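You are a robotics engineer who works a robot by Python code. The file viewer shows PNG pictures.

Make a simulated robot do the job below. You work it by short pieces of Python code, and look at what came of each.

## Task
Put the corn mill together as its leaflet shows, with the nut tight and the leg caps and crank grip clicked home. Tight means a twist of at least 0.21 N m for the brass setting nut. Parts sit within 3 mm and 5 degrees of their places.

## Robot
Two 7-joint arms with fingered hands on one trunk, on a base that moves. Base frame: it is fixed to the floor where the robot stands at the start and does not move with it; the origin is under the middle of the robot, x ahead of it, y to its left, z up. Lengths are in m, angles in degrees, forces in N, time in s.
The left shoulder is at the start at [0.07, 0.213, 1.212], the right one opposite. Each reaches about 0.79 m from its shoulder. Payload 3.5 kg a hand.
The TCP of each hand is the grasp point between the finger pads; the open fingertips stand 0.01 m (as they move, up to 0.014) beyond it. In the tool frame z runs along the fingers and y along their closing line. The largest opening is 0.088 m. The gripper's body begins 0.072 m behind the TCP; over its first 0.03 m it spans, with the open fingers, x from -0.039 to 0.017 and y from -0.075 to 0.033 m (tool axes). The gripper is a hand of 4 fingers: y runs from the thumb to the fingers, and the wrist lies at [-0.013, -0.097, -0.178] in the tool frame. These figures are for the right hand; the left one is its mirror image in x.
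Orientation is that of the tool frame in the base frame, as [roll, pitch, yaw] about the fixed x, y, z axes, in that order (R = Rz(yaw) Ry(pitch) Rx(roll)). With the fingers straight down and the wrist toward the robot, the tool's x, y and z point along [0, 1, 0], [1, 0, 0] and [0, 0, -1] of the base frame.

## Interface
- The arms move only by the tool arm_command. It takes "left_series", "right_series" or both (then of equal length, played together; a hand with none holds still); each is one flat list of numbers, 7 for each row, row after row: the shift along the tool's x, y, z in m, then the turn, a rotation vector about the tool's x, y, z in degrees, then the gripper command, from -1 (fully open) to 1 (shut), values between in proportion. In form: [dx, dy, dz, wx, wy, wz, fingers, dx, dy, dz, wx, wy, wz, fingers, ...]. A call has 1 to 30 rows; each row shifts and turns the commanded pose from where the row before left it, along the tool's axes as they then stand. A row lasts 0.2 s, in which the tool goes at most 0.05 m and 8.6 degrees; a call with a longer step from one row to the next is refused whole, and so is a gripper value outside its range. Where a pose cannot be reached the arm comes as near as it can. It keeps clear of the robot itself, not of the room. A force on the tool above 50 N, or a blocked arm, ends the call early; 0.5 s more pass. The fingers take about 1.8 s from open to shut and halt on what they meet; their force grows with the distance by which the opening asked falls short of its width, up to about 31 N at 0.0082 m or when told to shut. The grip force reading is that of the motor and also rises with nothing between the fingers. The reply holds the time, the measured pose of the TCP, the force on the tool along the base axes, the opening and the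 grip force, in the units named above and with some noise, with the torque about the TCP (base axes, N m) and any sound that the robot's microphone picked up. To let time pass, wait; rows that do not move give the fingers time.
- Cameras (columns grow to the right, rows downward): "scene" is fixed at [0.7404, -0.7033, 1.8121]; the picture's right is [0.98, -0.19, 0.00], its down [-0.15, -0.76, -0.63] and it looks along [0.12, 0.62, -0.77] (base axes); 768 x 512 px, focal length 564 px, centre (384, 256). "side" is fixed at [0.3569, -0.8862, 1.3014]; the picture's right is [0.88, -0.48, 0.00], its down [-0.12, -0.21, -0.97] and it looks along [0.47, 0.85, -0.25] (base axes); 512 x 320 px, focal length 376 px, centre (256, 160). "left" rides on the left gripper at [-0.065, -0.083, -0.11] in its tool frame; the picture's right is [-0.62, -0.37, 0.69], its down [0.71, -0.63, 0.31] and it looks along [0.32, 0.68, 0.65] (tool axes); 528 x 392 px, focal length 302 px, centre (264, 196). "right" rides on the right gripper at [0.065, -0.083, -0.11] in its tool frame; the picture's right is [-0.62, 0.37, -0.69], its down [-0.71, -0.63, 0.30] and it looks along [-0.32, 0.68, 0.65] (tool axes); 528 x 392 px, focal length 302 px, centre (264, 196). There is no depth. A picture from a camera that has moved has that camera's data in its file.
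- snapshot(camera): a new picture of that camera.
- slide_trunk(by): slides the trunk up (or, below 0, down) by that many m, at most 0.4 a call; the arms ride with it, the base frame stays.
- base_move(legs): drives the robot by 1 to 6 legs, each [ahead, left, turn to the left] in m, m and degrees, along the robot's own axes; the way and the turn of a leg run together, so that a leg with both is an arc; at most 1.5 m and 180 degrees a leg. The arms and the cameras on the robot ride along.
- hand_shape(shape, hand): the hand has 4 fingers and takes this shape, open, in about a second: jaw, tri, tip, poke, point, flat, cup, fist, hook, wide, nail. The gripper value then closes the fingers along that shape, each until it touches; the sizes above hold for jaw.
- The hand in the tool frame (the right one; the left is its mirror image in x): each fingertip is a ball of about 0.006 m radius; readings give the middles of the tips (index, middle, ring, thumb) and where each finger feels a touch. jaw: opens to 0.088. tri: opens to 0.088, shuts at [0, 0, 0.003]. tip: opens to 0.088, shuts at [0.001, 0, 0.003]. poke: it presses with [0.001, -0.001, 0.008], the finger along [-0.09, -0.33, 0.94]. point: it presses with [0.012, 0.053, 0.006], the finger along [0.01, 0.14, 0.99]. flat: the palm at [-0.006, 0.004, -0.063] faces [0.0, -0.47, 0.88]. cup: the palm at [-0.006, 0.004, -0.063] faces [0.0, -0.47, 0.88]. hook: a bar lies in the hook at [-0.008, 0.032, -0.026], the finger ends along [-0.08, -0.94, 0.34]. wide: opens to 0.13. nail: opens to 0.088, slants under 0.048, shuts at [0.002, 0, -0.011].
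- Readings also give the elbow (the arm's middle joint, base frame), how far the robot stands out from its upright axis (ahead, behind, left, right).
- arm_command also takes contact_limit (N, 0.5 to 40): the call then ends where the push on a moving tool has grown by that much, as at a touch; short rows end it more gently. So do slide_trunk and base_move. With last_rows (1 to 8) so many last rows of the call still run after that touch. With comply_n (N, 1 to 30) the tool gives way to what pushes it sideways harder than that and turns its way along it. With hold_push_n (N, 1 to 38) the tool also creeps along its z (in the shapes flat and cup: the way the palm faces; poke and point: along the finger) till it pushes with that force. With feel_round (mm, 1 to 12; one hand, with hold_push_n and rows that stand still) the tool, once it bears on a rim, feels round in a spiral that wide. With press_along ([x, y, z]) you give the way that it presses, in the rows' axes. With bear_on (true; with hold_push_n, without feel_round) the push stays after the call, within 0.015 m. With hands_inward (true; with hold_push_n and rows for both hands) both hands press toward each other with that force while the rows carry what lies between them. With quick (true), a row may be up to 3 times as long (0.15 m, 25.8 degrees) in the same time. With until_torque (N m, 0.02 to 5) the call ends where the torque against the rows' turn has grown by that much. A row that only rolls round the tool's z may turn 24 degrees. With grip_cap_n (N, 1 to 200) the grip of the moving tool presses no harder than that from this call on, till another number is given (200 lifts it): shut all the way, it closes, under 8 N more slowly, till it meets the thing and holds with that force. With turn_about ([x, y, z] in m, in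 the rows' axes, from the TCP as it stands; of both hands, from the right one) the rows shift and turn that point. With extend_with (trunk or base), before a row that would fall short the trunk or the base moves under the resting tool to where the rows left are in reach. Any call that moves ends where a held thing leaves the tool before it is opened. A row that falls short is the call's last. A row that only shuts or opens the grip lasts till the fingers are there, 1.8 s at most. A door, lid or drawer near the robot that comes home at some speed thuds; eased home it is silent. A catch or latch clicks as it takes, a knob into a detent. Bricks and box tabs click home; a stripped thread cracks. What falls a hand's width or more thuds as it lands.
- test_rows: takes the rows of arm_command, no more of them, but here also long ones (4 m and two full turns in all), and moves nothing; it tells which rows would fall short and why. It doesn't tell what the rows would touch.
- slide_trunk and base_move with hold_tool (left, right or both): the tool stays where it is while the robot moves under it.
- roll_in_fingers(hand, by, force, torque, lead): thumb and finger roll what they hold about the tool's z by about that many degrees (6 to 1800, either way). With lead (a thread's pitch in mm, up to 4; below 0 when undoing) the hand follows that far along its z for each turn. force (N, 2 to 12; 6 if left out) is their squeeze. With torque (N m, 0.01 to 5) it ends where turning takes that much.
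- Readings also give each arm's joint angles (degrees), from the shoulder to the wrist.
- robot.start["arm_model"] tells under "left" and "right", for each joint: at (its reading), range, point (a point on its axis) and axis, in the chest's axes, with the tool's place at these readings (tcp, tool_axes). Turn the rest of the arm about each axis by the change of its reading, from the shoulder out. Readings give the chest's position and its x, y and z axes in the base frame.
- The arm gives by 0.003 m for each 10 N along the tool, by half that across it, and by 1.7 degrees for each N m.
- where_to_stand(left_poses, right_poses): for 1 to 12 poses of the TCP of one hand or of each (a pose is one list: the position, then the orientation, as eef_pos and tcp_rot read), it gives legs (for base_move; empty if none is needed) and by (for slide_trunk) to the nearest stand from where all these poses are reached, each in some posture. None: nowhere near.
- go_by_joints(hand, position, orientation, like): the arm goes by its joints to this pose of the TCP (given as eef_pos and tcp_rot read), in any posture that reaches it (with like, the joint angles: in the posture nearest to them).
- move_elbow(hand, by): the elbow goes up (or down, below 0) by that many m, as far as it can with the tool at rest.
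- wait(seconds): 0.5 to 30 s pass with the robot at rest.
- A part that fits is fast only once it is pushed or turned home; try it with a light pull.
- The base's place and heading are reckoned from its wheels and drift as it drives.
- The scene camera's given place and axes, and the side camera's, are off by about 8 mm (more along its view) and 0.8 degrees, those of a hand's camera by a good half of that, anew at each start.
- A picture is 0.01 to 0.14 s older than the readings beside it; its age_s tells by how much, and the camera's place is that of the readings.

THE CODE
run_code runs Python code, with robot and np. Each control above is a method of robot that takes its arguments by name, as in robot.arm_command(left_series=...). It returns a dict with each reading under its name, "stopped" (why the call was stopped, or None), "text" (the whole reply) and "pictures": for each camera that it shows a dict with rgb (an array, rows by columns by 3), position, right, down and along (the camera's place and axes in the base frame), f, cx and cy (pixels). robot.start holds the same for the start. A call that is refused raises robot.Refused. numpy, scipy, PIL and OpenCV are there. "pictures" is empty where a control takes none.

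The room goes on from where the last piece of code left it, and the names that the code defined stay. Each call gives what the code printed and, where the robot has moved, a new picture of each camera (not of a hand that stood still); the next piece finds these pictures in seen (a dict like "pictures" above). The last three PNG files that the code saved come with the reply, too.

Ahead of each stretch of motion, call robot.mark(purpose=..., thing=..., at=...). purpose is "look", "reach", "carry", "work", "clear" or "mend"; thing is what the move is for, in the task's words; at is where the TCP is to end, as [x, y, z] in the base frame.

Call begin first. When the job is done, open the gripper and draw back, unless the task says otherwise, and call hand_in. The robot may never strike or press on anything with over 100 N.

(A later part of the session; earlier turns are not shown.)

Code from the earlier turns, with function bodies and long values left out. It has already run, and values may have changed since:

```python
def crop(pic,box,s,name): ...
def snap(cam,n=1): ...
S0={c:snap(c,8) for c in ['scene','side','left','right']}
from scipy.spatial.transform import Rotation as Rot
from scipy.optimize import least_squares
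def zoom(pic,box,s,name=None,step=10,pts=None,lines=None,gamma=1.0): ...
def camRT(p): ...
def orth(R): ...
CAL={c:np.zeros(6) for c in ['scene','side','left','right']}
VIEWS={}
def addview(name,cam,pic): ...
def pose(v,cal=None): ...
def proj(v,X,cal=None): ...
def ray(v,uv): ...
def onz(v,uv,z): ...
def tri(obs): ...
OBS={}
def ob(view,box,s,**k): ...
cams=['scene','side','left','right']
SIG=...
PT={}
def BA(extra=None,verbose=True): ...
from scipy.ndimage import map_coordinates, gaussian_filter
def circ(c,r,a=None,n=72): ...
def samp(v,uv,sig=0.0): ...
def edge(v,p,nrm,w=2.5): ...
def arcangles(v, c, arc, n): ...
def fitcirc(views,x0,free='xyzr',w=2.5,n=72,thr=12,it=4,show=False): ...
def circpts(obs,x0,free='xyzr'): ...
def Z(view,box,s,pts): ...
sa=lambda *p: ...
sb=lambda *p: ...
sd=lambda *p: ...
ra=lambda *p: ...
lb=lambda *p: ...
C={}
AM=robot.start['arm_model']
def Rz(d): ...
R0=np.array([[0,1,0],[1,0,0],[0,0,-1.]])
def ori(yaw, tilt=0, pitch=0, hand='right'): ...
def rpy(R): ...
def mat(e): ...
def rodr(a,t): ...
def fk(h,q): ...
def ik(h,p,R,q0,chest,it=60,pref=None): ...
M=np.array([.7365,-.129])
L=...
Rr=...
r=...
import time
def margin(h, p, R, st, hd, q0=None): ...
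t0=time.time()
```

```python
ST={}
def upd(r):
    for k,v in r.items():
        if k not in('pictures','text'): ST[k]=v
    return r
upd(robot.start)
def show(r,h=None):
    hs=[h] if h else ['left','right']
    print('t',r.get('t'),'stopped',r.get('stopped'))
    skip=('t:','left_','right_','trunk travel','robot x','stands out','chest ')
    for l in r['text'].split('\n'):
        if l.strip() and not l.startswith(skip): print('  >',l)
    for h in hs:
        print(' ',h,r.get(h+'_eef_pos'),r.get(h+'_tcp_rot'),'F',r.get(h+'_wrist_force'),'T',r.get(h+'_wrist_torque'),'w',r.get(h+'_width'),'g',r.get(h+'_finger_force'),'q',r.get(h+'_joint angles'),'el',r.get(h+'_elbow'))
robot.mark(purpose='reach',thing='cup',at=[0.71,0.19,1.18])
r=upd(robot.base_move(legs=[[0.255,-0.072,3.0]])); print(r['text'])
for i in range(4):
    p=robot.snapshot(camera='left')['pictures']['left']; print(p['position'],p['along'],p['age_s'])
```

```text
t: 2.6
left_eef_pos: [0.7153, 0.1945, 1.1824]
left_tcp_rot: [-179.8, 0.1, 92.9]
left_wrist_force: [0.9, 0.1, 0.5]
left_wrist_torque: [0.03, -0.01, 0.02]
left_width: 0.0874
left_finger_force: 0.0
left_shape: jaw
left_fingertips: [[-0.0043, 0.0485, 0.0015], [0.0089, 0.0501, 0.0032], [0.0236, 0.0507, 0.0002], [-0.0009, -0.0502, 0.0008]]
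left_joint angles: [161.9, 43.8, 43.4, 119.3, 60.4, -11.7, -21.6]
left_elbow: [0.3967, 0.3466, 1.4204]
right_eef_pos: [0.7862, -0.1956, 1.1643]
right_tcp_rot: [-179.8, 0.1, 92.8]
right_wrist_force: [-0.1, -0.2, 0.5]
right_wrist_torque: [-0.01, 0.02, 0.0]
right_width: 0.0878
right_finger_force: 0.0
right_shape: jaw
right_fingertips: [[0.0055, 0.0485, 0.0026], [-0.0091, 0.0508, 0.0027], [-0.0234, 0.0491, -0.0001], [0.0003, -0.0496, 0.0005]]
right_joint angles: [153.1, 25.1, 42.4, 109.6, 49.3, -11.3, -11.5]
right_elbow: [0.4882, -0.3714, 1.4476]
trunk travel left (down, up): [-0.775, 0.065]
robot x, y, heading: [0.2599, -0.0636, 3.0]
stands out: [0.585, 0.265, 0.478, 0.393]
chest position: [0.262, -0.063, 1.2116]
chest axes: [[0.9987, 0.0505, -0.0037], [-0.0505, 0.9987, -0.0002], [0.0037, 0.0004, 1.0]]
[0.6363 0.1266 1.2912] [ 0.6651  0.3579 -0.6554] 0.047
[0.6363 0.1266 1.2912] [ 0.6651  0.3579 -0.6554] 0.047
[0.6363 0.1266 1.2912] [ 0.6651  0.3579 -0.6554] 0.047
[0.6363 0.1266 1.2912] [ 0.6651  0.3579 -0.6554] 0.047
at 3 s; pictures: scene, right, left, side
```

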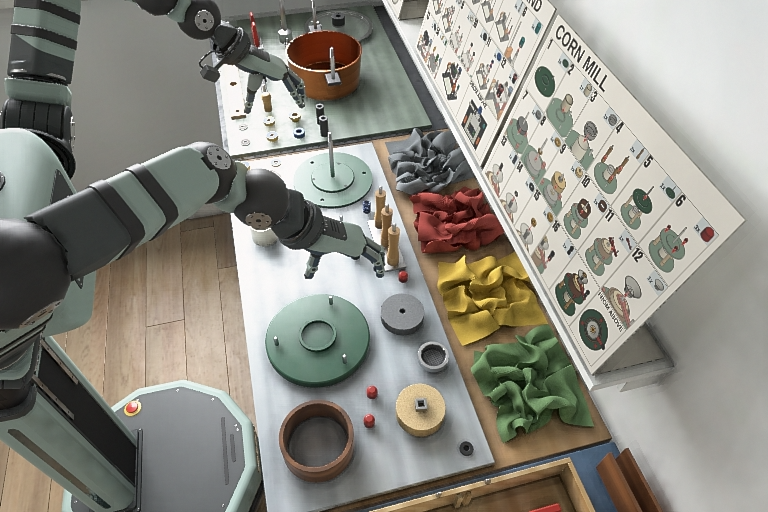

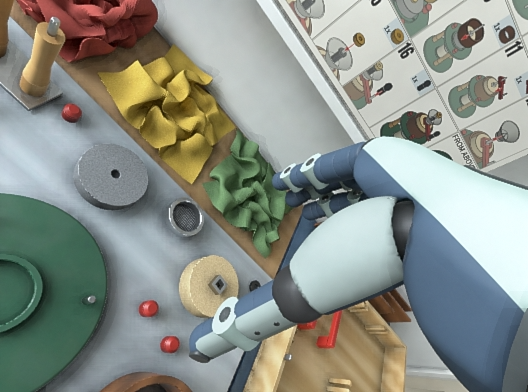

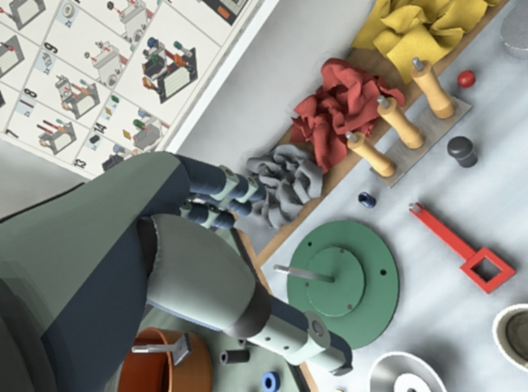

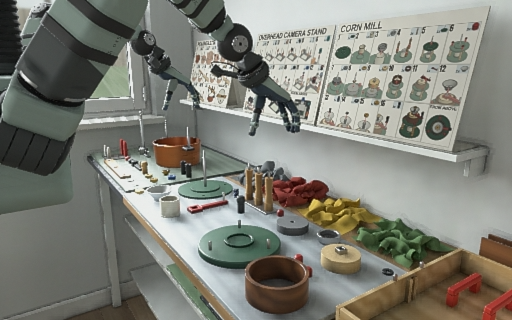

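```python
def take(name,cam,n=4):
    p=snap(cam,n); p=addview(name,cam,p)
    if cam in('left','right'):
        p['tips']=np.array(ST[cam+'_fingertips']); p['tcp']=np.array(ST[cam+'_eef_pos']); p['R']=mat(ST[cam+'_tcp_rot'])
    return p
take('L1','left',6);take('R1','right',6);take('sc1','scene',6);take('sd1','side',6)
def pts_in(v,names=None): return [proj(v,PT[n]) for n in (names or PT)]
def tipsW(h): return np.array(ST[h+'_eef_pos'])+np.array(ST[h+'_fingertips'])@mat(ST[h+'_tcp_rot']).T
zoom(VIEWS['L1'],(260,40,528,392),4.5,'a.png',pts=pts_in('L1')+list(proj('L1',tipsW('left'))))
zoom(VIEWS['R1'],(0,0,330,392),4,'b.png',pts=pts_in('R1')+list(proj('R1',tipsW('right'))))
zoom(VIEWS['R1'],(270,0,528,200),6,'c.png')
# implied camera pose in the tool frame
for h,v in(('left','L1'),('right','R1')):
    R,t=camRT(VIEWS[v]); print(VIEWS[v]['R'].T@(t-VIEWS[v]['tcp']),(VIEWS[v]['R'].T@R).T)
    R,t=camRT(robot.start['pictures'][h]); Rt=mat(robot.start[h+'_tcp_rot']); print(Rt.T@(t-robot.start[h+'_eef_pos']),(Rt.T@R).T)
```

```text
[-0.064  -0.0827 -0.1084] [[-0.6187 -0.3679  0.6941]
 [ 0.7152 -0.6293  0.3041]
 [ 0.3249  0.6846  0.6524]]
[-0.0633 -0.0832 -0.1093] [[-0.6206 -0.3659  0.6936]
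 [ 0.7137 -0.6299  0.3063]
 [ 0.3249  0.6852  0.652 ]]
[ 0.0669 -0.0825 -0.1092] [[-0.6196  0.3695 -0.6925]
 [-0.7159 -0.6279  0.3053]
 [-0.3219  0.6849  0.6536]]
[ 0.0656 -0.0842 -0.1096] [[-0.6206  0.3679 -0.6925]
 [-0.7144 -0.6293  0.3059]
 [-0.3234  0.6846  0.6533]]
at 3 s; pictures: a.png, b.png, c.png
```

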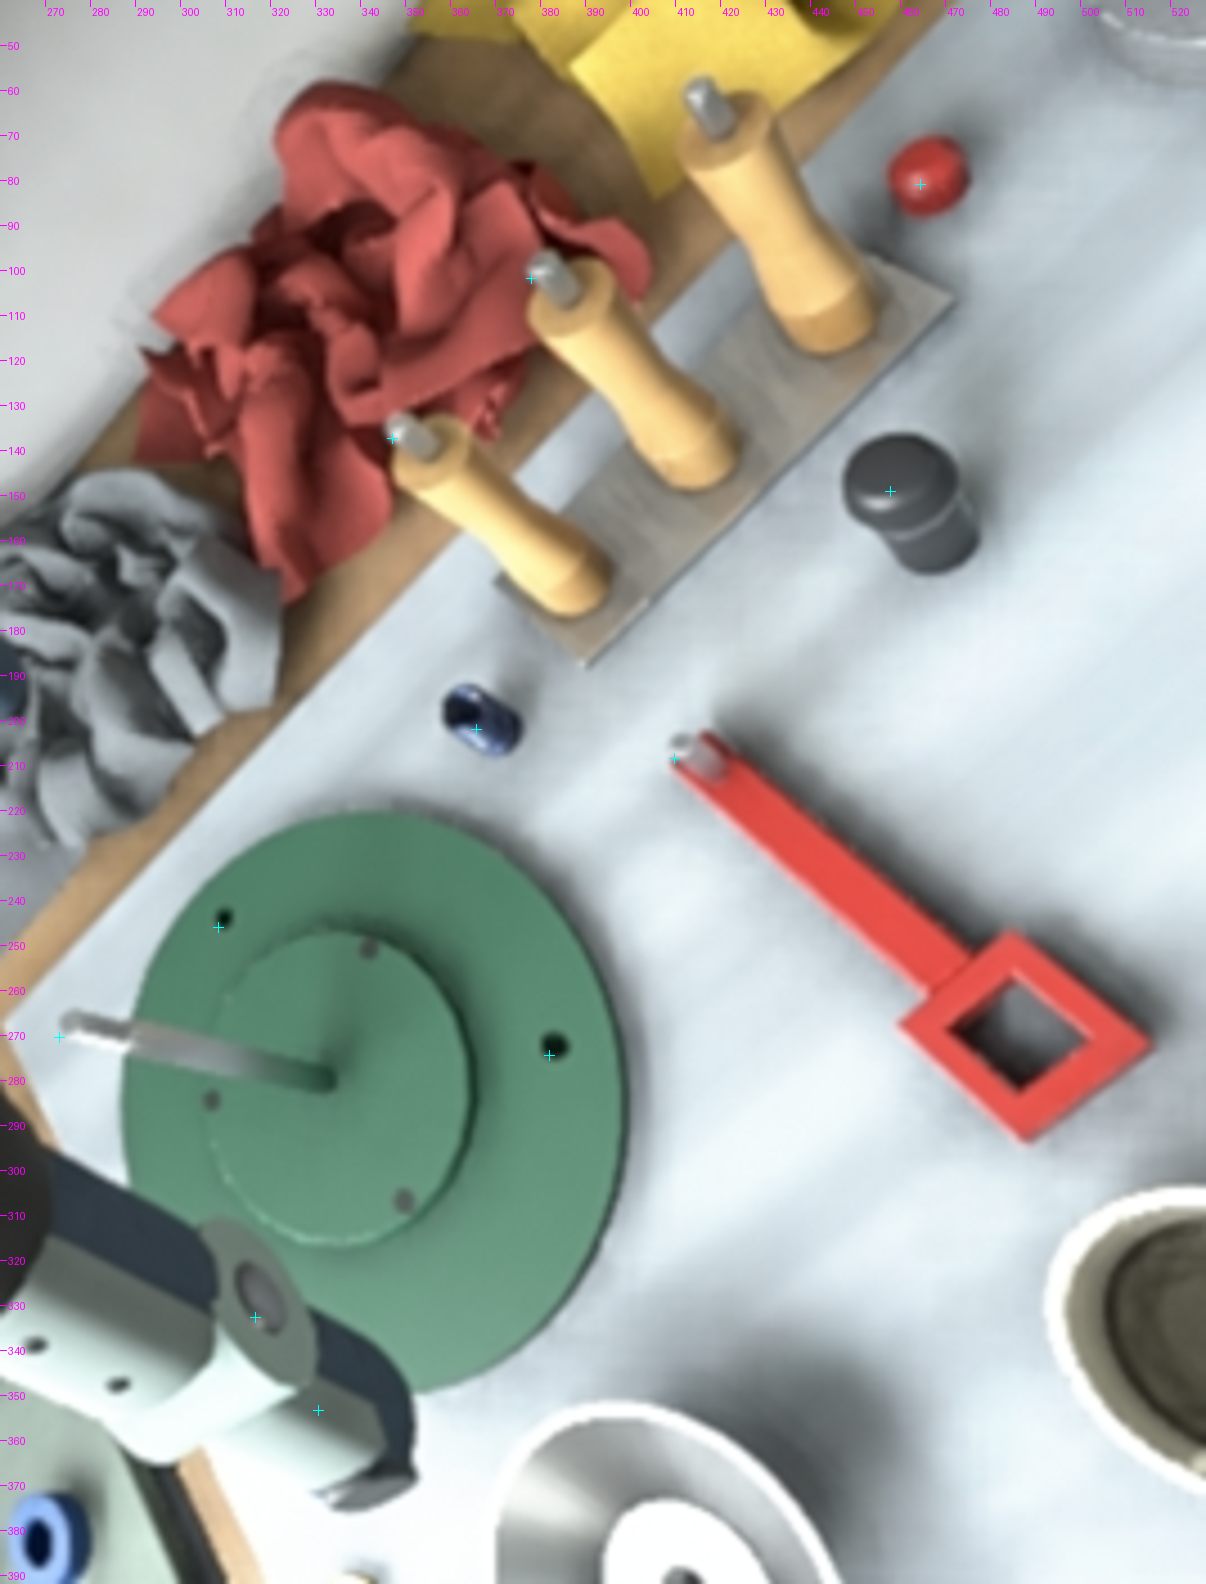

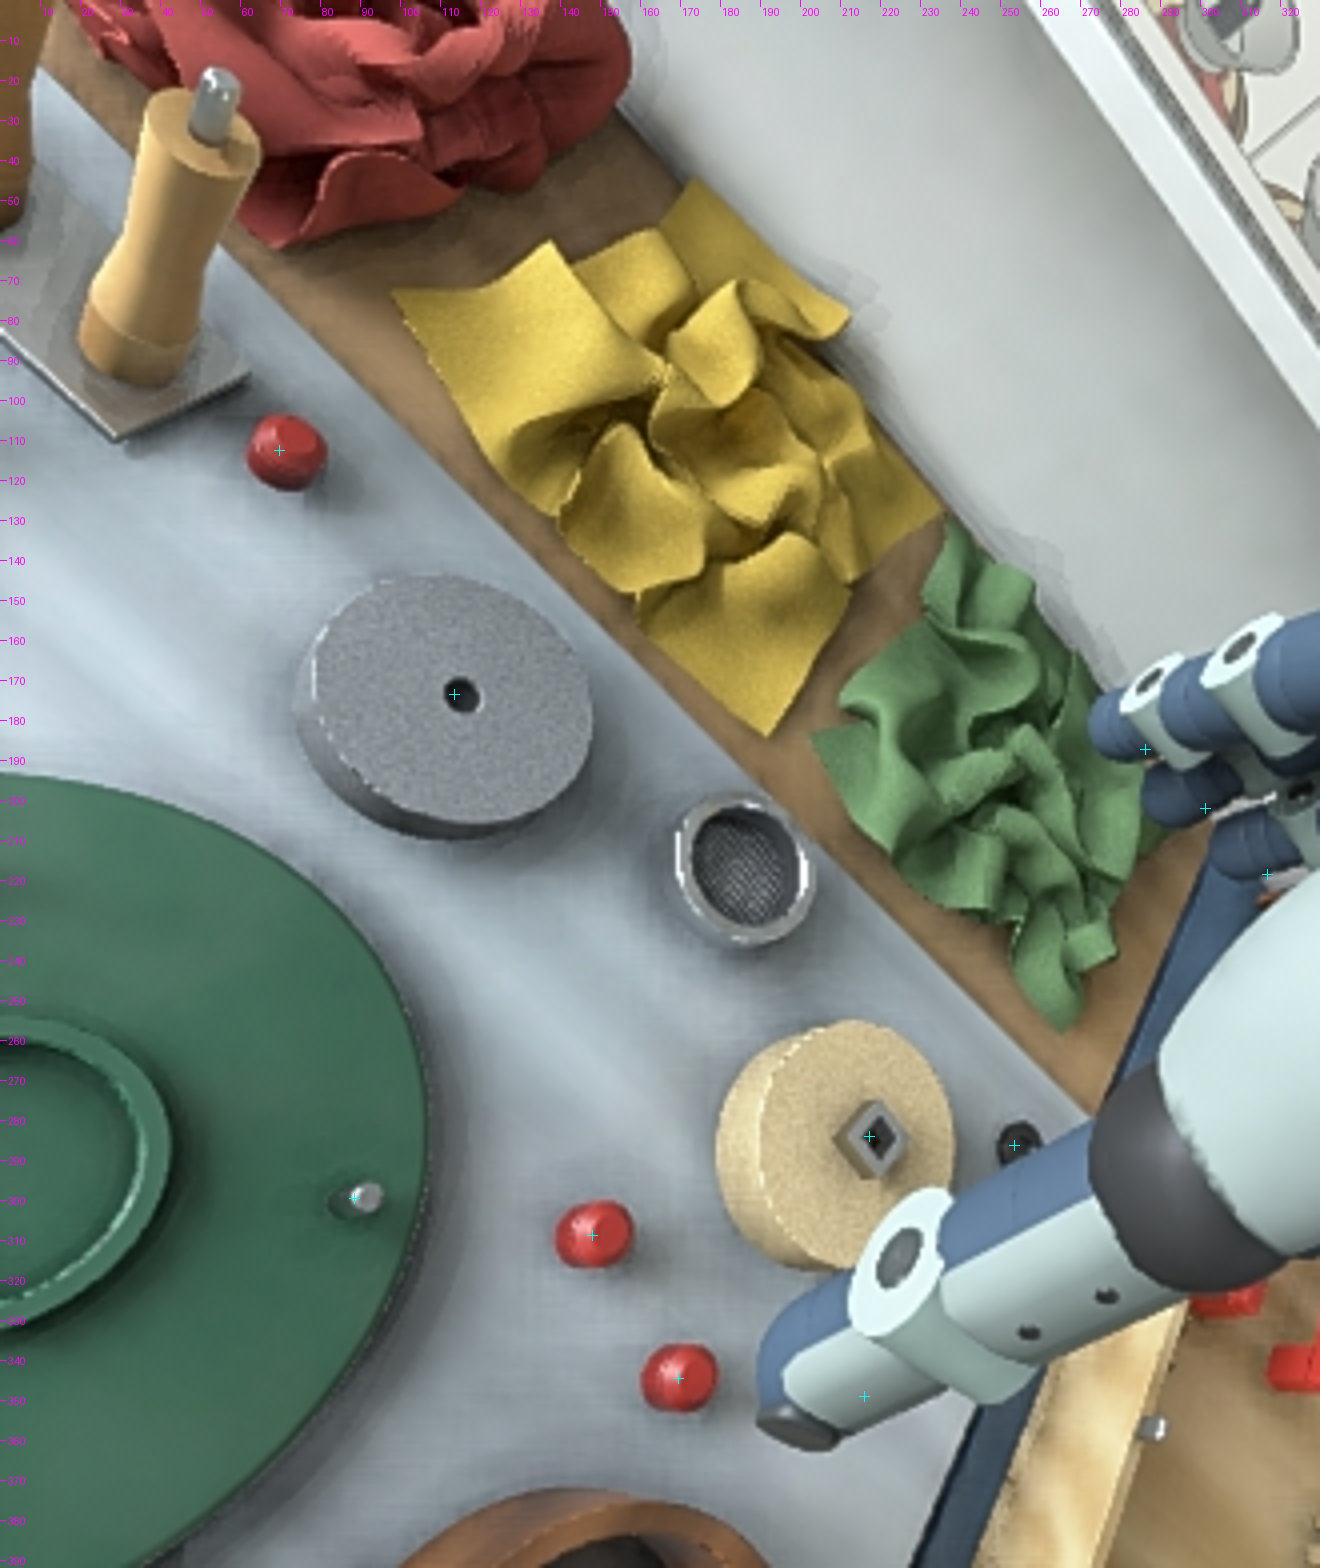

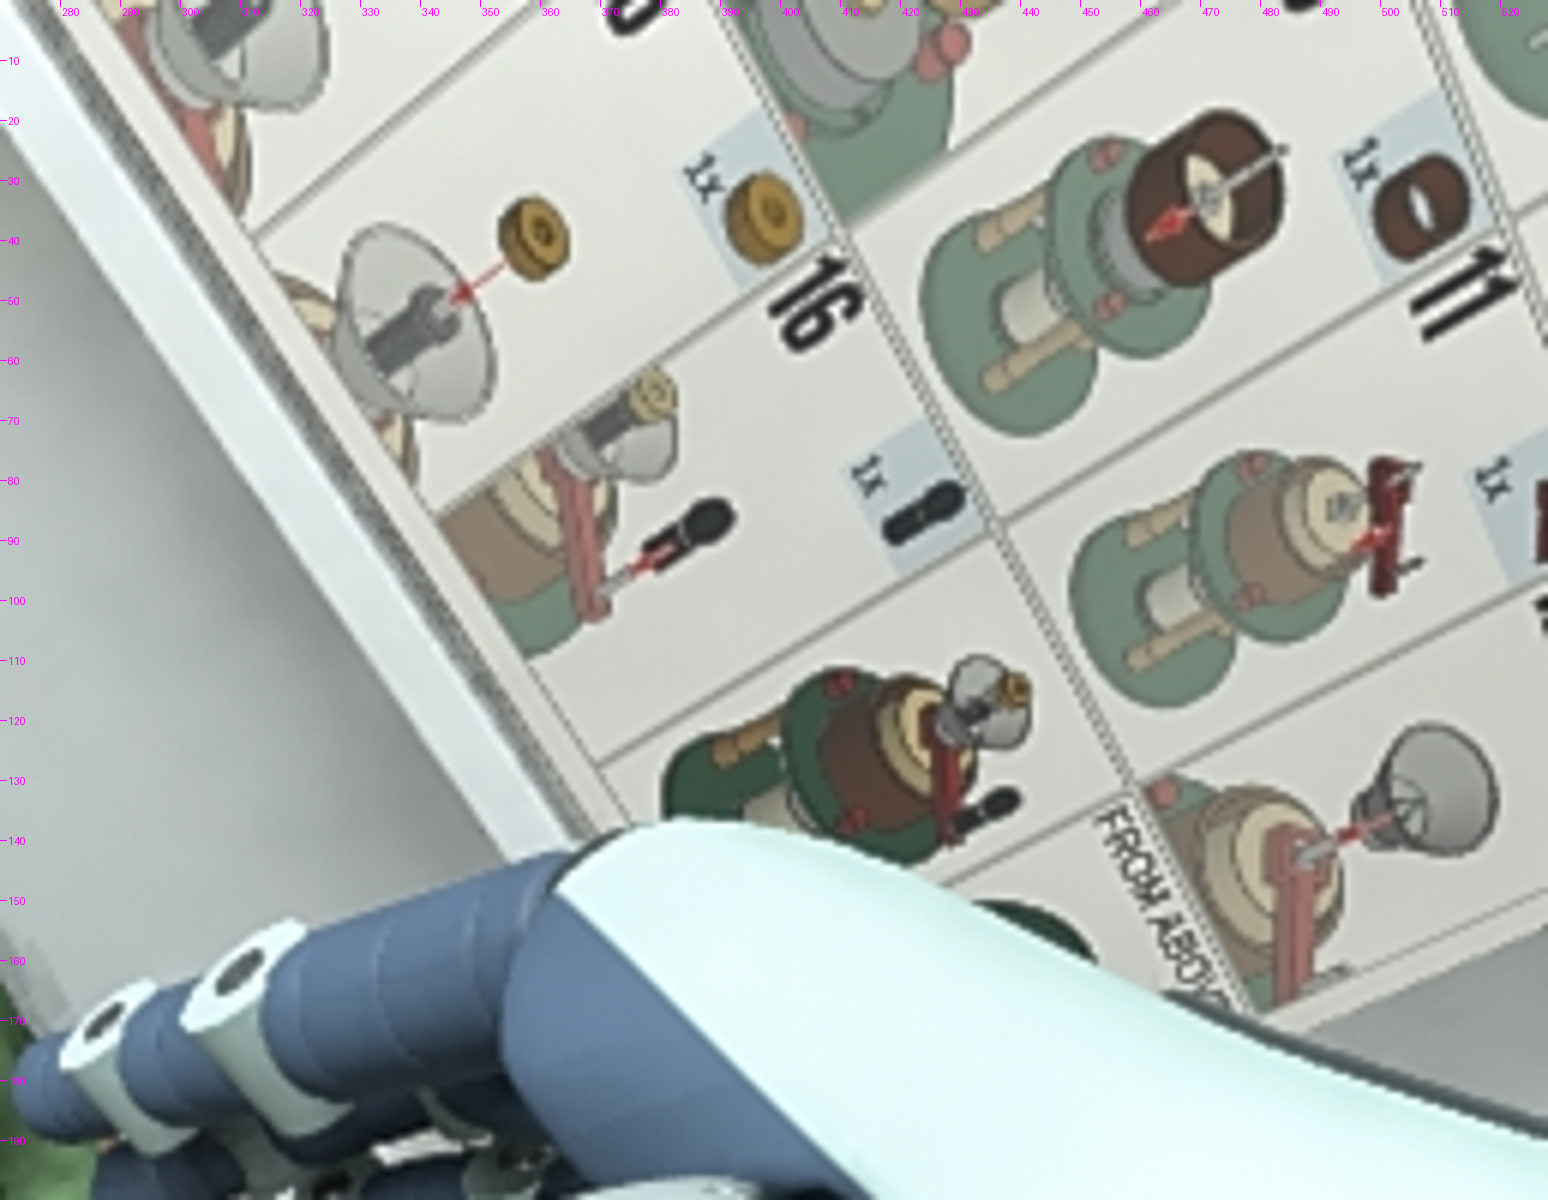

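```python
from scipy.sparse import lil_matrix
ob('L1',(260,40),4.5,h2=(223,917),h3=(555,1045),sp=(72,1023),spring=(482,719),cpin=(683,747),leg1=(400,424),leg2=(543,264),leg3=(700,91),cap1=(928,176),grip=(901,483),s1=(369,948),s2=(212,1100),s3=(404,1201),ckA=(1010,929),ckB=(1156,1044),ckC=(1027,1143),ckD=(898,1024))
ob('R1',(0,0),4,cap1=(287,452),bed=(461,695),leg3=(219,82),pinC=(368,1196),cap2=(594,1234),cap3=(680,1377),run=(879,1138))
ob('scene0',(225,120),7,s1=(843,460),s2=(796,305),s3=(620,413),ckA=(577,822),ckB=(463,843),ckC=(443,757),ckD=(556,741))
ob('left0',(220,90),6,s1=(415,377),s2=(273,560),s3=(440,582),ckA=(925,187),ckD=(837,293))
NOM={'left':np.array([-.065,-.083,-.11]),'right':np.array([.065,-.083,-.11])}
def nomR(h):
    Rs=[]
    for v in VIEWS.values():
        if v['cam']==h and 'R' in v: Rs.append(v['R'].T@orth(camRT(v)[0]))
    Rs.append(mat(robot.start[h+'_tcp_rot']).T@camRT(robot.start['pictures'][h])[0])
    return orth(np.mean(Rs,0))
RC={h:nomR(h) for h in NOM}
DV={}   # per-view small pose error (base axes: shift, rotvec)
DRIFT=np.zeros(3)
for n,v in VIEWS.items(): v['name']=n
def addview(name,cam,pic):
    pic=dict(pic); pic['cam']=cam; pic['name']=name; VIEWS[name]=pic; return pic
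def pose(v,cal=None,dv=None,drift=None):
    v=VIEWS[v] if isinstance(v,str) else v
    if 'RT' not in v:
        R,t=camRT(v); v['RT']=(orth(R),t)
    R,t=v['RT']; k=(CAL if cal is None else cal)[v['cam']]
    t=t+R@k[:3]; R=R@rv(k[3:])
    d=(DV if dv is None else dv).get(v['name'])
    if d is not None: t=t+d[:3]; R=rv(d[3:])@R
    if v['name'] in('left0','right0'):
        d=DRIFT if drift is None else drift; Q=rv(np.array([0,0,d[2]])); t=Q@t+np.array([d[0],d[1],0]); R=Q@R
    return R,t
def rv(w):
    a=np.linalg.norm(w); return np.eye(3) if a<1e-12 else rodr(w/a,a)
def pj(v,R,t,X):
    Y=(np.asarray(X,float)-t)@R
    return np.stack([v['cx']+v['f']*Y[...,0]/Y[...,2], v['cy']+v['f']*Y[...,1]/Y[...,2]],-1)
def proj(v,X):
    v=VIEWS[v] if isinstance(v,str) else v
    return pj(v,*pose(v),X)
def toolpose(v):
    v=VIEWS[v] if isinstance(v,str) else v
    R,t=camRT(v); Rt=orth(R)@RC[v['cam']].T; return t-Rt@NOM[v['cam']],Rt
def projtool(h,X,cal=None):
    k=(CAL if cal is None else cal)[h]
    return pj({'cx':264,'cy':196,'f':301.6},RC[h]@rv(k[3:]),NOM[h]+RC[h]@k[:3],X)
TIPOBS=[('right',[0.0055,0.0485,0.0026],(280.5,181.3),2.0),('right',[-0.0091,0.0508,0.0027],(294,198.5),2.0),('right',[-0.0234,0.0491,-0.0001],(310.5,211.5),2.0)]
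ZG=[['pinA','pinB','pinC'],['h1','h2','h3'],['cap1','cap2','cap3'],['leg1','leg2','leg3'],['s1','s2','s3'],['ckA','ckB','ckC','ckD']]
SIGV=np.r_[[.0005]*3,[np.radians(.08)]*3]
EXTRA=[]
def BA(verbose=True,only=None):
    global DRIFT
    names=[n for n in OBS if len(OBS[n])>=2]
    hv=sorted({v for n in names for v in OBS[n] if VIEWS[v]['cam'] in NOM})
    byv={}
    for i,n in enumerate(names):
        for v,uv in OBS[n].items(): byv.setdefault(v,[]).append((i,uv))
    byv={v:(np.array([a for a,b in l]),np.array([b for a,b in l])) for v,l in byv.items()}
    x0=np.concatenate([CAL[c] for c in cams]+[DRIFT]+[DV.get(v,np.zeros(6)) for v in hv]+[PT[n] if n in PT else tri(list(OBS[n].items())) for n in names])
    o=27+6*len(hv)
    def unpack(x): return {c:x[6*i:6*i+6] for i,c in enumerate(cams)},x[24:27],{v:x[27+6*i:33+6*i] for i,v in enumerate(hv)},x[o:].reshape(-1,3)
    def res(x):
        cal,dr,dv,X=unpack(x); r=[cal[c]/SIG[c] for c in cams]+[dr/np.array([.004,.004,.005])]+[dv[v]/SIGV for v in hv]
        for v,(i,uv) in byv.items():
            e=((pj(VIEWS[v],*pose(v,cal,dv,dr),X[i])-uv)/0.4).ravel(); r.append(e/(1+(e/2.5)**2)**.25)
        for g in ZG:
            z=np.array([X[names.index(n),2] for n in g if n in names]); r.append((z-z.mean())/0.0003)
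        for h,p,uv,s in TIPOBS: r.append((projtool(h,p,cal)-uv)/s)
        for f in EXTRA: r.append(np.atleast_1d(f(cal,dict(zip(names,X)))))
        return np.concatenate(r)
    s=least_squares(res,x0,x_scale=0.001,method='lm',max_nfev=12*len(x0))
    cal,DRIFT,dv,X=unpack(s.x); CAL.update(cal); DV.update(dv); PT.update(dict(zip(names,X)))
    cov=np.linalg.inv(s.jac.T@s.jac); sg=np.sqrt(np.diag(cov))
    if verbose:
        print('cost',s.cost,len(s.fun)-len(x0),'drift',DRIFT)
        for i,c in enumerate(cams): print(c,np.round(cal[c][:3]*1000,1),np.round(np.degrees(cal[c][3:]),2),'+-',np.round(sg[6*i:6*i+3]*1000,1))
        for i,n in enumerate(names):
            if only is None or n in only: print(n,PT[n],np.round(sg[o+3*i:o+3*i+3]*1000,1),{v:np.round(proj(v,PT[n])-uv,1).tolist() for v,uv in OBS[n].items() if np.abs(proj(v,PT[n])-uv).max()>0.6})
BA()
zoom(VIEWS['L1'],(170,150,300,250),8,'a.png',pts=projtool('left',np.array(ST['left_fingertips'])))
zoom(VIEWS['R1'],(250,140,380,240),8,'b.png',pts=projtool('right',np.array(ST['right_fingertips'])))
zoom(VIEWS['sd1'],(140,60,320,150),8,'c.png',pts=list(proj('sd1',tipsW('left')))+list(proj('sd1',tipsW('right'))))
```

```text
cost 29.202209129952497 128 drift [ 0.0012 -0.0001 -0.0028]
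scene [ -0.4   3.2 -12.8] [-0.    0.69 -0.69] +- [4.1 3.6 5.4]
side [ 4.7 -1.6  7.7] [-0.16  0.42  0.23] +- [3.7 3.5 5.7]
left [-2.1 -2.5 -2.8] [ 0.36  0.16 -0.09] +- [2.  2.2 2.8]
right [-1.6  2.4 -2.2] [-0.18 -0.27 -0.36] +- [1.  1.  2.8]
pinA [ 0.7717 -0.0623  0.9055] [2.6 1.7 3.3] {}
pinB [ 0.6587 -0.1368  0.9056] [2.2 1.6 3.3] {}
pinC [ 0.779  -0.1981  0.9056] [2.4 1.6 3.3] {'right0': [0.6, -0.5]}
bed [ 0.9068 -0.1098  0.8902] [3.  1.7 3.5] {}
cap1 [ 0.9291 -0.0179  0.877 ] [3.2 1.9 3.5] {}
cap2 [ 0.8183 -0.264   0.8769] [2.6 1.9 3.5] {}
cap3 [ 0.804  -0.3167  0.8769] [2.6 2.2 3.5] {}
run [ 0.8954 -0.3151  0.907 ] [2.8 2.2 3.3] {}
bw [ 0.9591 -0.3924  0.8723] [3.3 2.8 3.9] {}
h1 [0.7799 0.3733 0.8767] [3.4 3.7 3.9] {}
h2 [0.9018 0.3137 0.8766] [3.7 3.4 3.9] {}
h3 [0.7894 0.2383 0.8767] [3.1 2.8 3.9] {}
sp [0.8236 0.3089 1.0125] [3.3 3.2 3.2] {'left0': [0.8, -0.1]}
nut [0.6125 0.3854 0.8829] [3.2 4.  4.5] {}
wash [0.6912 0.3926 0.8725] [3.3 4.  4.4] {}
hop [0.6588 0.2927 0.8832] [3.  3.2 4.1] {}
cpin [0.8223 0.1491 0.9079] [3.  2.3 3.5] {}
leg1 [0.9082 0.1379 0.9937] [3.2 2.2 2.9] {}
leg2 [0.912  0.0833 0.9938] [3.2 2.  2.9] {}
leg3 [0.9152 0.0286 0.9937] [3.1 1.8 2.9] {}
spring [0.8875 0.1908 0.8828] [3.4 2.6 3.7] {}
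grip [0.8391 0.0618 0.9118] [2.9 2.  3.4] {}
s1 [0.8495 0.2688 0.8839] [3.4 3.  3.9] {}
s2 [0.8441 0.35   0.8838] [3.5 3.6 3.9] {}
s3 [0.7767 0.3049 0.8838] [3.2 3.2 3.9] {}
ckA [0.743  0.1245 0.88  ] [2.8 2.2 3.7] {}
ckB [0.7058 0.1214 0.88  ] [2.7 2.2 3.7] {}
ckC [0.7028 0.1576 0.8801] [2.7 2.4 3.7] {}
ckD [0.7398 0.1603 0.8801] [2.8 2.4 3.7] {}
at 3 s; pictures: a.png, b.png, c.png
```

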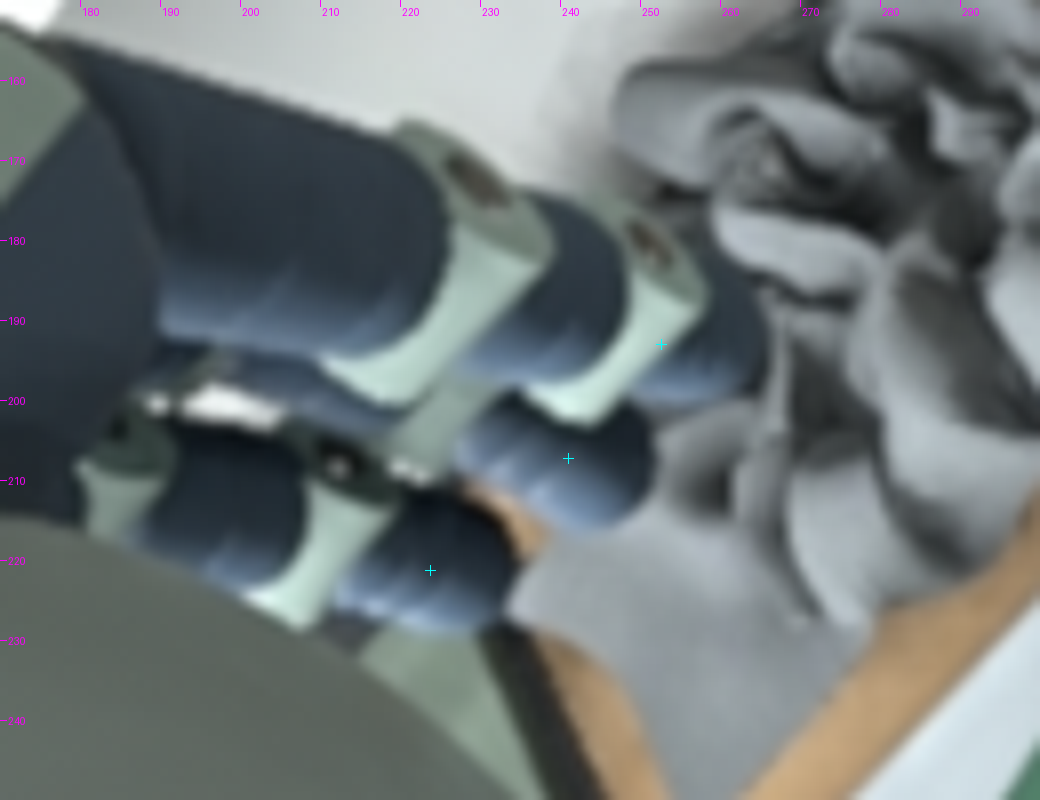

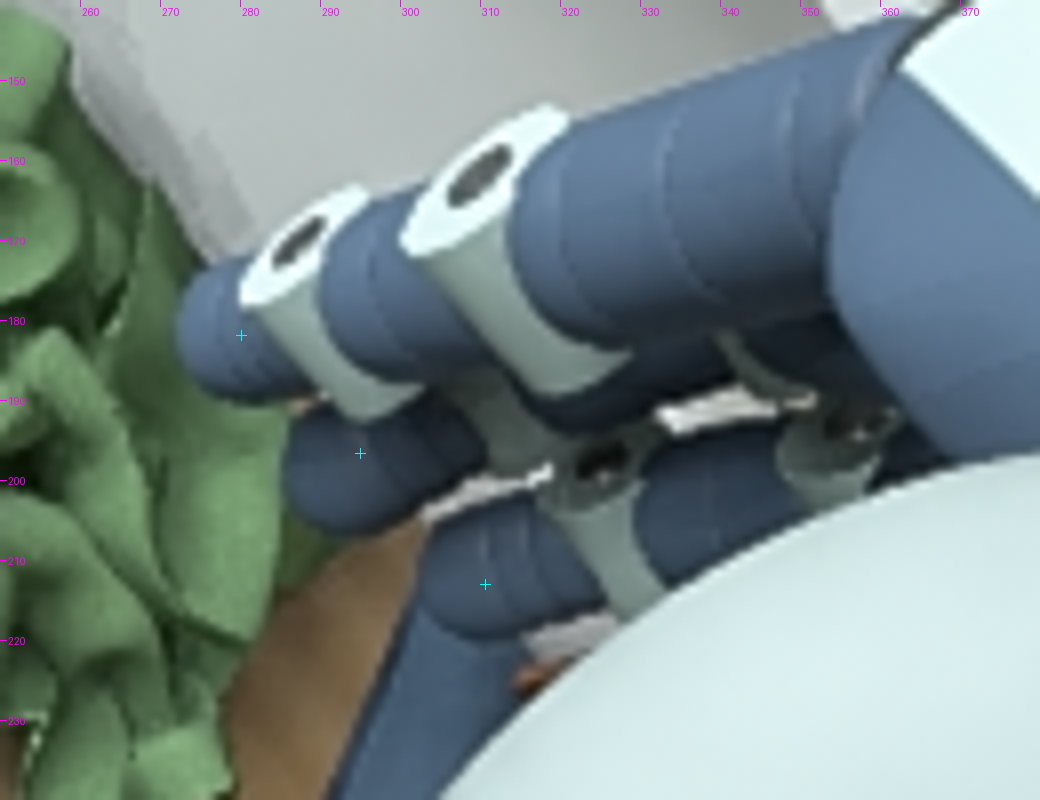

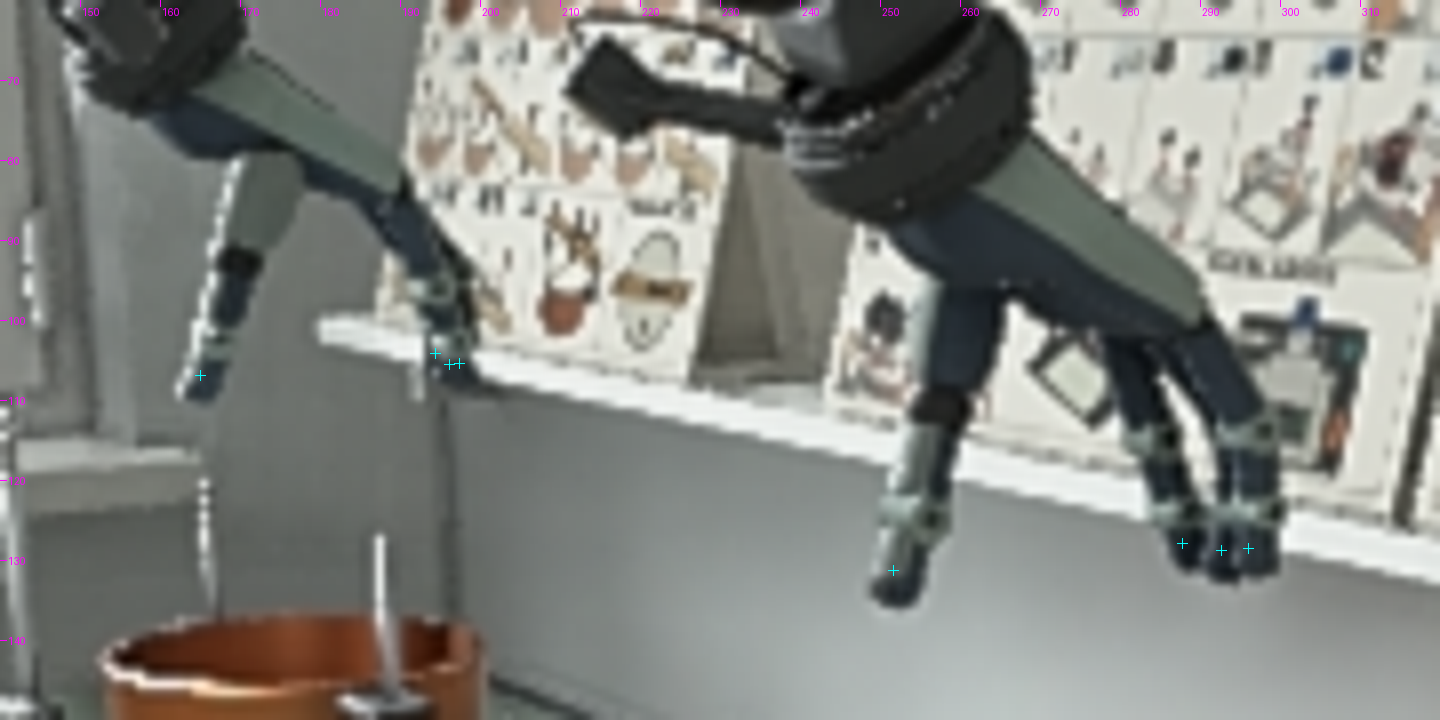

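```python
from scipy.interpolate import CubicSpline, PchipInterpolator
from scipy.spatial.transform import Slerp
TIPOBS+= [('left',[-0.005,0.049,0.002],(257,191.5),2.0),('left',[0.009,0.05,0.003],(243,207.5),2.0),('left',[0.023,0.05,0],(225.5,220),2.0)]
def fixedtip(view,X,uv,s=0.8):
    X=np.array(X); EXTRA.append(lambda cal,pt,view=view,X=X,uv=np.array(uv),s=s:(pj(VIEWS[view],*pose(view,cal),X)-uv)/s)
tw=tipsW('right'); tl=tipsW('left')
fixedtip('sd1',tw[3],(140+897/8,60+581/8)); fixedtip('sd1',tw[1],(140+1224/8,60+560/8)); fixedtip('sd1',tl[3],(140+199/8,60+387/8))
GR={'left':-1.0,'right':-1.0}; WMAX={'left':.088,'right':.088}
CMD={}
LOG=[]
def cur(h):
    p=robot.snapshot(camera=h)['pictures'][h]; p=dict(p); p['cam']=h
    return toolpose(p)
def gw(h,w): return float(np.clip(1-2*w/WMAX[h],-1,1))
def plan(h,way,v=0.035,wv=7.0,n=None,start=None,ease=True,g=None,gspan=(0,0.8)):
    """way: list of (pos, R or None). A smooth path through them. Gives poses per row."""
    p0,Rs=cur(h) if start is None else start
    Ps=[np.array(p0)];RR=[Rs]
    for p,R in way: Ps.append(np.array(p,float)); RR.append(RR[-1] if R is None else R)
    d=[max(np.linalg.norm(Ps[i+1]-Ps[i])/v,np.degrees(Rot.from_matrix(RR[i].T@RR[i+1]).magnitude())/wv,1e-3) for i in range(len(way))]
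    s=np.r_[0,np.cumsum(d)]; f=PchipInterpolator(s,np.array(Ps)) if len(way)>1 else (lambda u:Ps[0]+np.outer(u/s[-1],Ps[1]-Ps[0]))
    sl=Slerp(s,Rot.from_matrix(np.array(RR)))
    N=n or max(1,int(np.ceil(s[-1]+(2 if ease else 0))))
    while True:
        w=np.ones(N)
        if ease and N>=3:
            w[0]=w[-1]=.35
            if N>=5: w[1]=w[-2]=.75
        u=np.clip(np.cumsum(w)/w.sum()*s[-1],0,s[-1]); P=f(u); Rr_=sl(u).as_matrix()
        rows=[];pp,RP=Ps[0],Rs; g0=GR[h]
        for i in range(N):
            gi=g0 if g is None else g0+(g-g0)*np.clip(((i+1)/N-gspan[0])/(gspan[1]-gspan[0]),0,1)
            rows.append(np.r_[RP.T@(P[i]-pp),np.degrees(Rot.from_matrix(RP.T@Rr_[i]).as_rotvec()),gi]); pp,RP=P[i],Rr_[i]
        rows=np.array(rows)
        if np.linalg.norm(rows[:,:3],axis=1).max()<.0495 and np.linalg.norm(rows[:,3:6],axis=1).max()<8.5: break
        N+=1
    return rows
def both(a,b,**k):
    ra=plan('left',**a); rb=plan('right',**b); N=max(len(ra),len(rb))
    return plan('left',n=N,**a),plan('right',n=N,**b)
def ser(left=None,right=None):
    k={}
    if left is not None: k['left_series']=[float(x) for x in np.ravel(left)]
    if right is not None: k['right_series']=[float(x) for x in np.ravel(right)]
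    return k
def test(left=None,right=None):
    r=robot.test_rows(**ser(left,right)); print('TEST',r['text']); return r
def run(left=None,right=None,quiet=False,**kw):
    r=upd(robot.arm_command(**ser(left,right),**kw)); LOG.append({k:v for k,v in r.items() if k!='pictures'})
    for h,x in(('left',left),('right',right)):
        if x is not None:
            GR[h]=float(np.array(x).reshape(-1,7)[-1,6])
            if not quiet:
                show(r,h); p,R=cur(h); print('   cam-tcp',p,np.round(rpy(R),2))
    return r
def go(h,way,kw={},**k): return run(**{h:plan(h,way,**k)},**kw)
def shape(h,s):
    r=upd(robot.hand_shape(shape=s,hand=h)); GR[h]=-1.0; WMAX[h]=.13 if s=='wide' else .088
    print(h,s,r[h+'_width'],r[h+'_fingertips']); return r
zoom(VIEWS['sc1'],(220,60,400,290),6,'a.png',pts=list(proj('sc1',tl))+list(proj('sc1',tw)))
BA(only=['pinA','pinB','pinC','bed','sp'])
C['cuptop']=circpts(sb((173,715),(265,645),(356,705),(262,783))+lb((887,400),(1035,267),(1134,350),(975,497))+sd((176,385),(240,362),(298,380),(235,402)),[.64,.16,.92,.028])
C['sievetop']=circpts(sa((1007,535),(1098,459),(1193,540),(1100,624))+ra((922,810),(965,768),(1047,865),(1005,912))+sd((1122,595),(1190,567),(1262,597),(1192,622)),[.95,-.2,.89,.028])
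print(C['cuptop'],C['sievetop'])
a,b=both(dict(way=[([C['cuptop'][0],C['cuptop'][1],0.965],ori(-30))]),dict(way=[([C['sievetop'][0],C['sievetop'][1],0.96],ori(15))]))
print(len(a)); test(a,b)
```

```text
cost 30.758104897910098 140 drift [ 0.0018 -0.     -0.0029]
scene [ -0.9   2.  -12.3] [ 0.03  0.65 -0.65] +- [3.8 3.3 3.9]
side [ 4.  -4.2  8.4] [-0.18  0.41  0.36] +- [2.9 2.6 4.4]
left [-3.3 -2.2 -4.4] [ 0.37  0.15 -0.05] +- [1.  0.9 1.8]
right [-1.6  2.4 -4. ] [-0.14 -0.25 -0.31] +- [1.  0.9 1.5]
pinA [ 0.7707 -0.0615  0.9079] [1.4 1.2 1.8] {}
pinB [ 0.6578 -0.1358  0.908 ] [1.3 1.2 1.8] {}
pinC [ 0.7779 -0.1971  0.908 ] [1.4 1.2 1.8] {'right0': [0.7, -0.5]}
bed [ 0.9055 -0.1089  0.8925] [1.7 1.2 2. ] {}
sp [0.8225 0.309  1.015 ] [1.8 1.8 1.8] {'left0': [0.8, -0.1], 'L1': [-0.6, 0.1]}
[0.6509 0.1523 0.921  0.0289] [ 0.9423 -0.2153  0.8913  0.0286]
10
TEST every row is in reach
left fingertips at the last pose, as now bent (base frame): [[0.689, 0.123, 0.966], [0.697, 0.134, 0.965], [0.704, 0.146, 0.968], [0.606, 0.176, 0.967]]
right fingertips at the last pose, as now bent (base frame): [[0.986, -0.199, 0.96], [0.991, -0.212, 0.959], [0.994, -0.225, 0.962], [0.892, -0.229, 0.961]]
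at 3 s; pictures: scene, side, a.png
```

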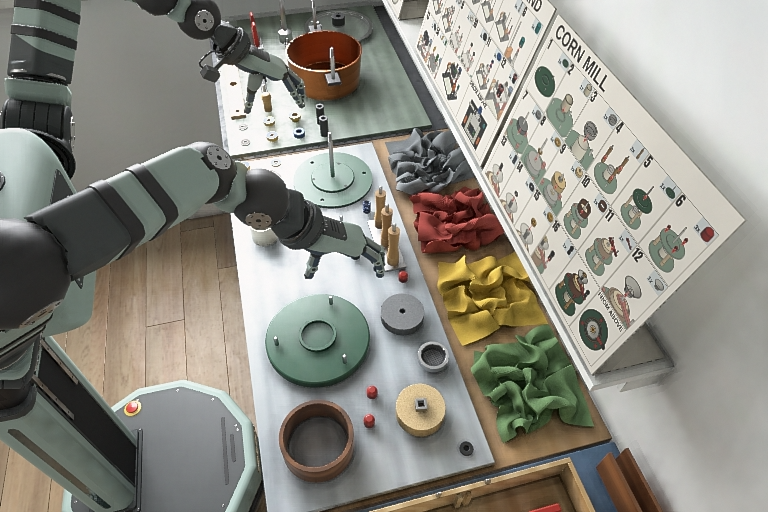

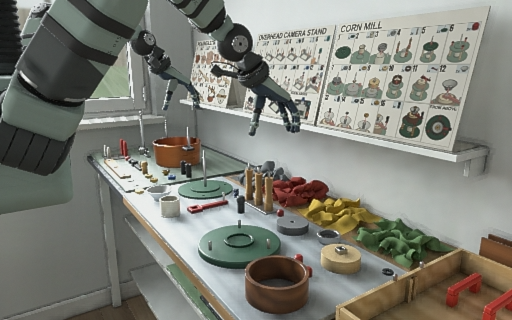

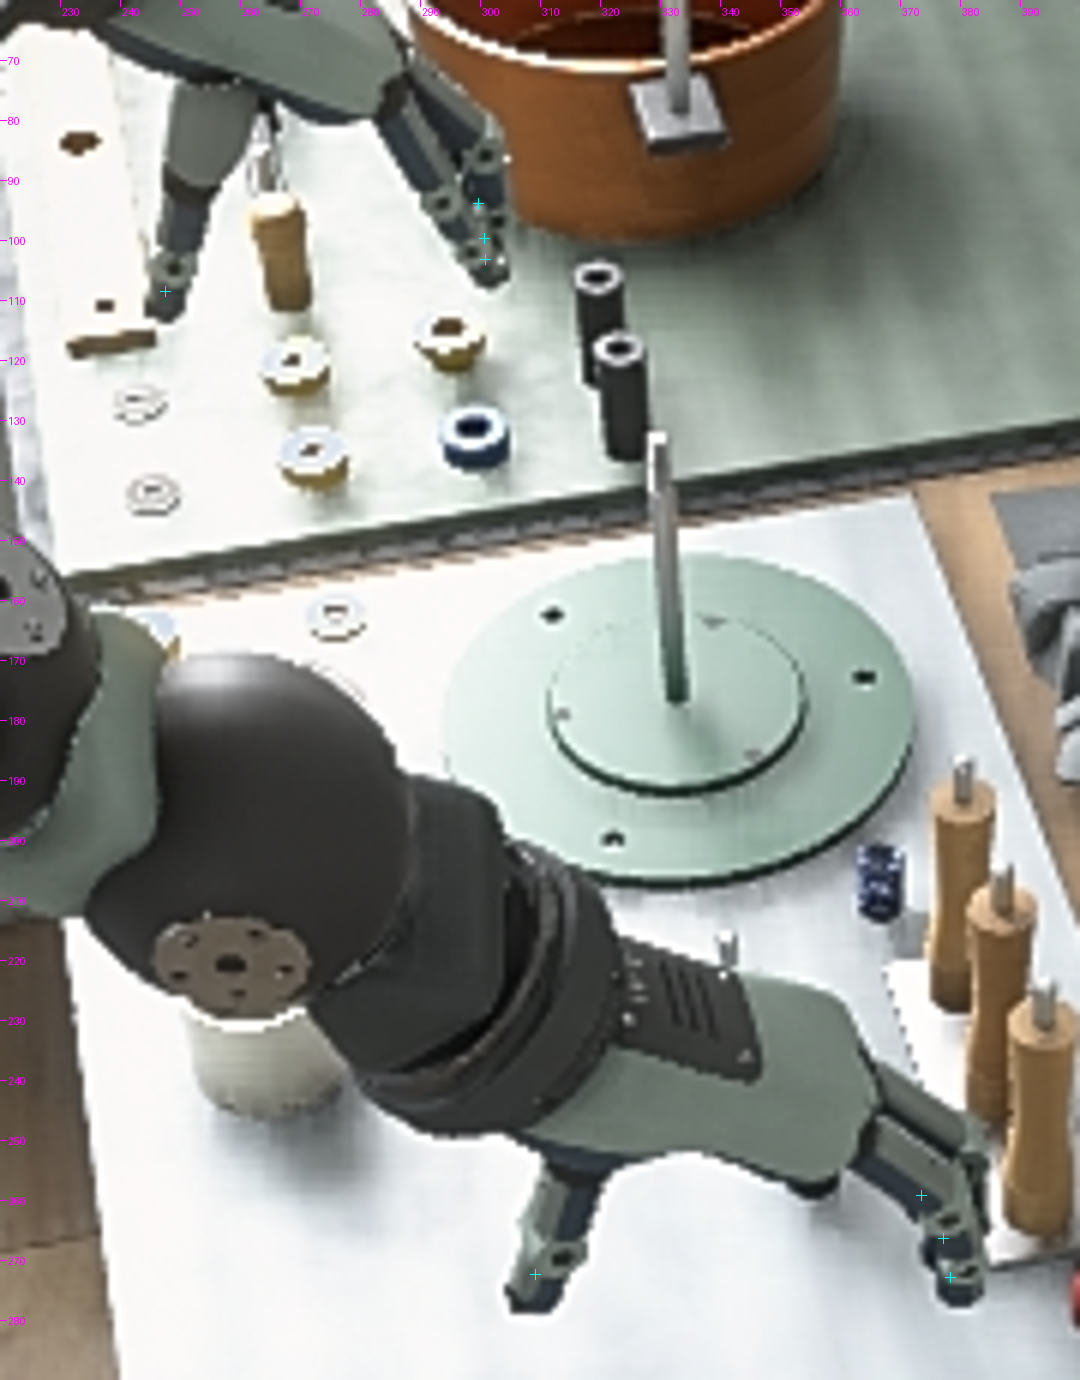

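```python
robot.mark(purpose='reach',thing='cup',at=[0.651,0.152,0.965])
shape('left','tri'); shape('right','tri')
a,b=both(dict(way=[([C['cuptop'][0],C['cuptop'][1],0.965],ori(-30))]),dict(way=[([C['sievetop'][0],C['sievetop'][1],0.96],ori(15))]))
r=run(a,b)
take('L2','left');take('R2','right');take('sc2','scene');take('sd2','side')
zoom(VIEWS['L2'],(0,0,528,392),3,'a.png',step=20,pts=pts_in('L2'),lines=[proj('L2',circ(C['cuptop'],C['cuptop'][3]))])
zoom(VIEWS['R2'],(0,0,528,392),3,'b.png',step=20,pts=pts_in('R2'),lines=[proj('R2',circ(C['sievetop'],C['sievetop'][3]))])
```

```text
left tri 0.0862 [[-0.0064, 0.0492, 0.0022], [0.0072, 0.0503, 0.0033], [0.0201, -0.0064, -0.044], [-0.0009, -0.0502, 0.0008]]
right tri 0.0867 [[0.0072, 0.0494, 0.0023], [-0.0071, 0.0502, 0.0023], [-0.0204, -0.0056, -0.0414], [0.0003, -0.0496, 0.0005]]
t 7.7 stopped None
  > left joints allow a turn about the tool's z of: [160.0, -240.0]
  > right joints allow a turn about the tool's z of: [60.0, -50.0]
  left [0.6496, 0.1507, 0.9653] [180.0, -0.2, 59.9] F [0.3, 0.8, 0.1] T [-0.01, 0.03, 0.0] w 0.0862 g 0.1 q [132.6, 61.7, 34.4, 137.5, 33.3, 18.9, -61.7] el [0.4339, 0.4115, 1.2982]
   cam-tcp [0.6502 0.1533 0.9646] [-179.86   -0.15   60.01]
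t 7.7 stopped None
  > left joints allow a turn about the tool's z of: [160.0, -240.0]
  > right joints allow a turn about the tool's z of: [60.0, -50.0]
  right [0.9428, -0.217, 0.962] [179.9, -0.2, 105.1] F [-0.6, -0.1, 0.3] T [0.0, 0.0, -0.01] w 0.0867 g 0.1 q [112.1, 18.2, 32.0, 68.7, 20.0, -8.6, -37.1] el [0.6144, -0.3373, 1.2953]
   cam-tcp [ 0.9431 -0.2159  0.9605] [179.88  -0.2  104.9 ]
at 8 s; pictures: scene, right, left, side, a.png, b.png
```

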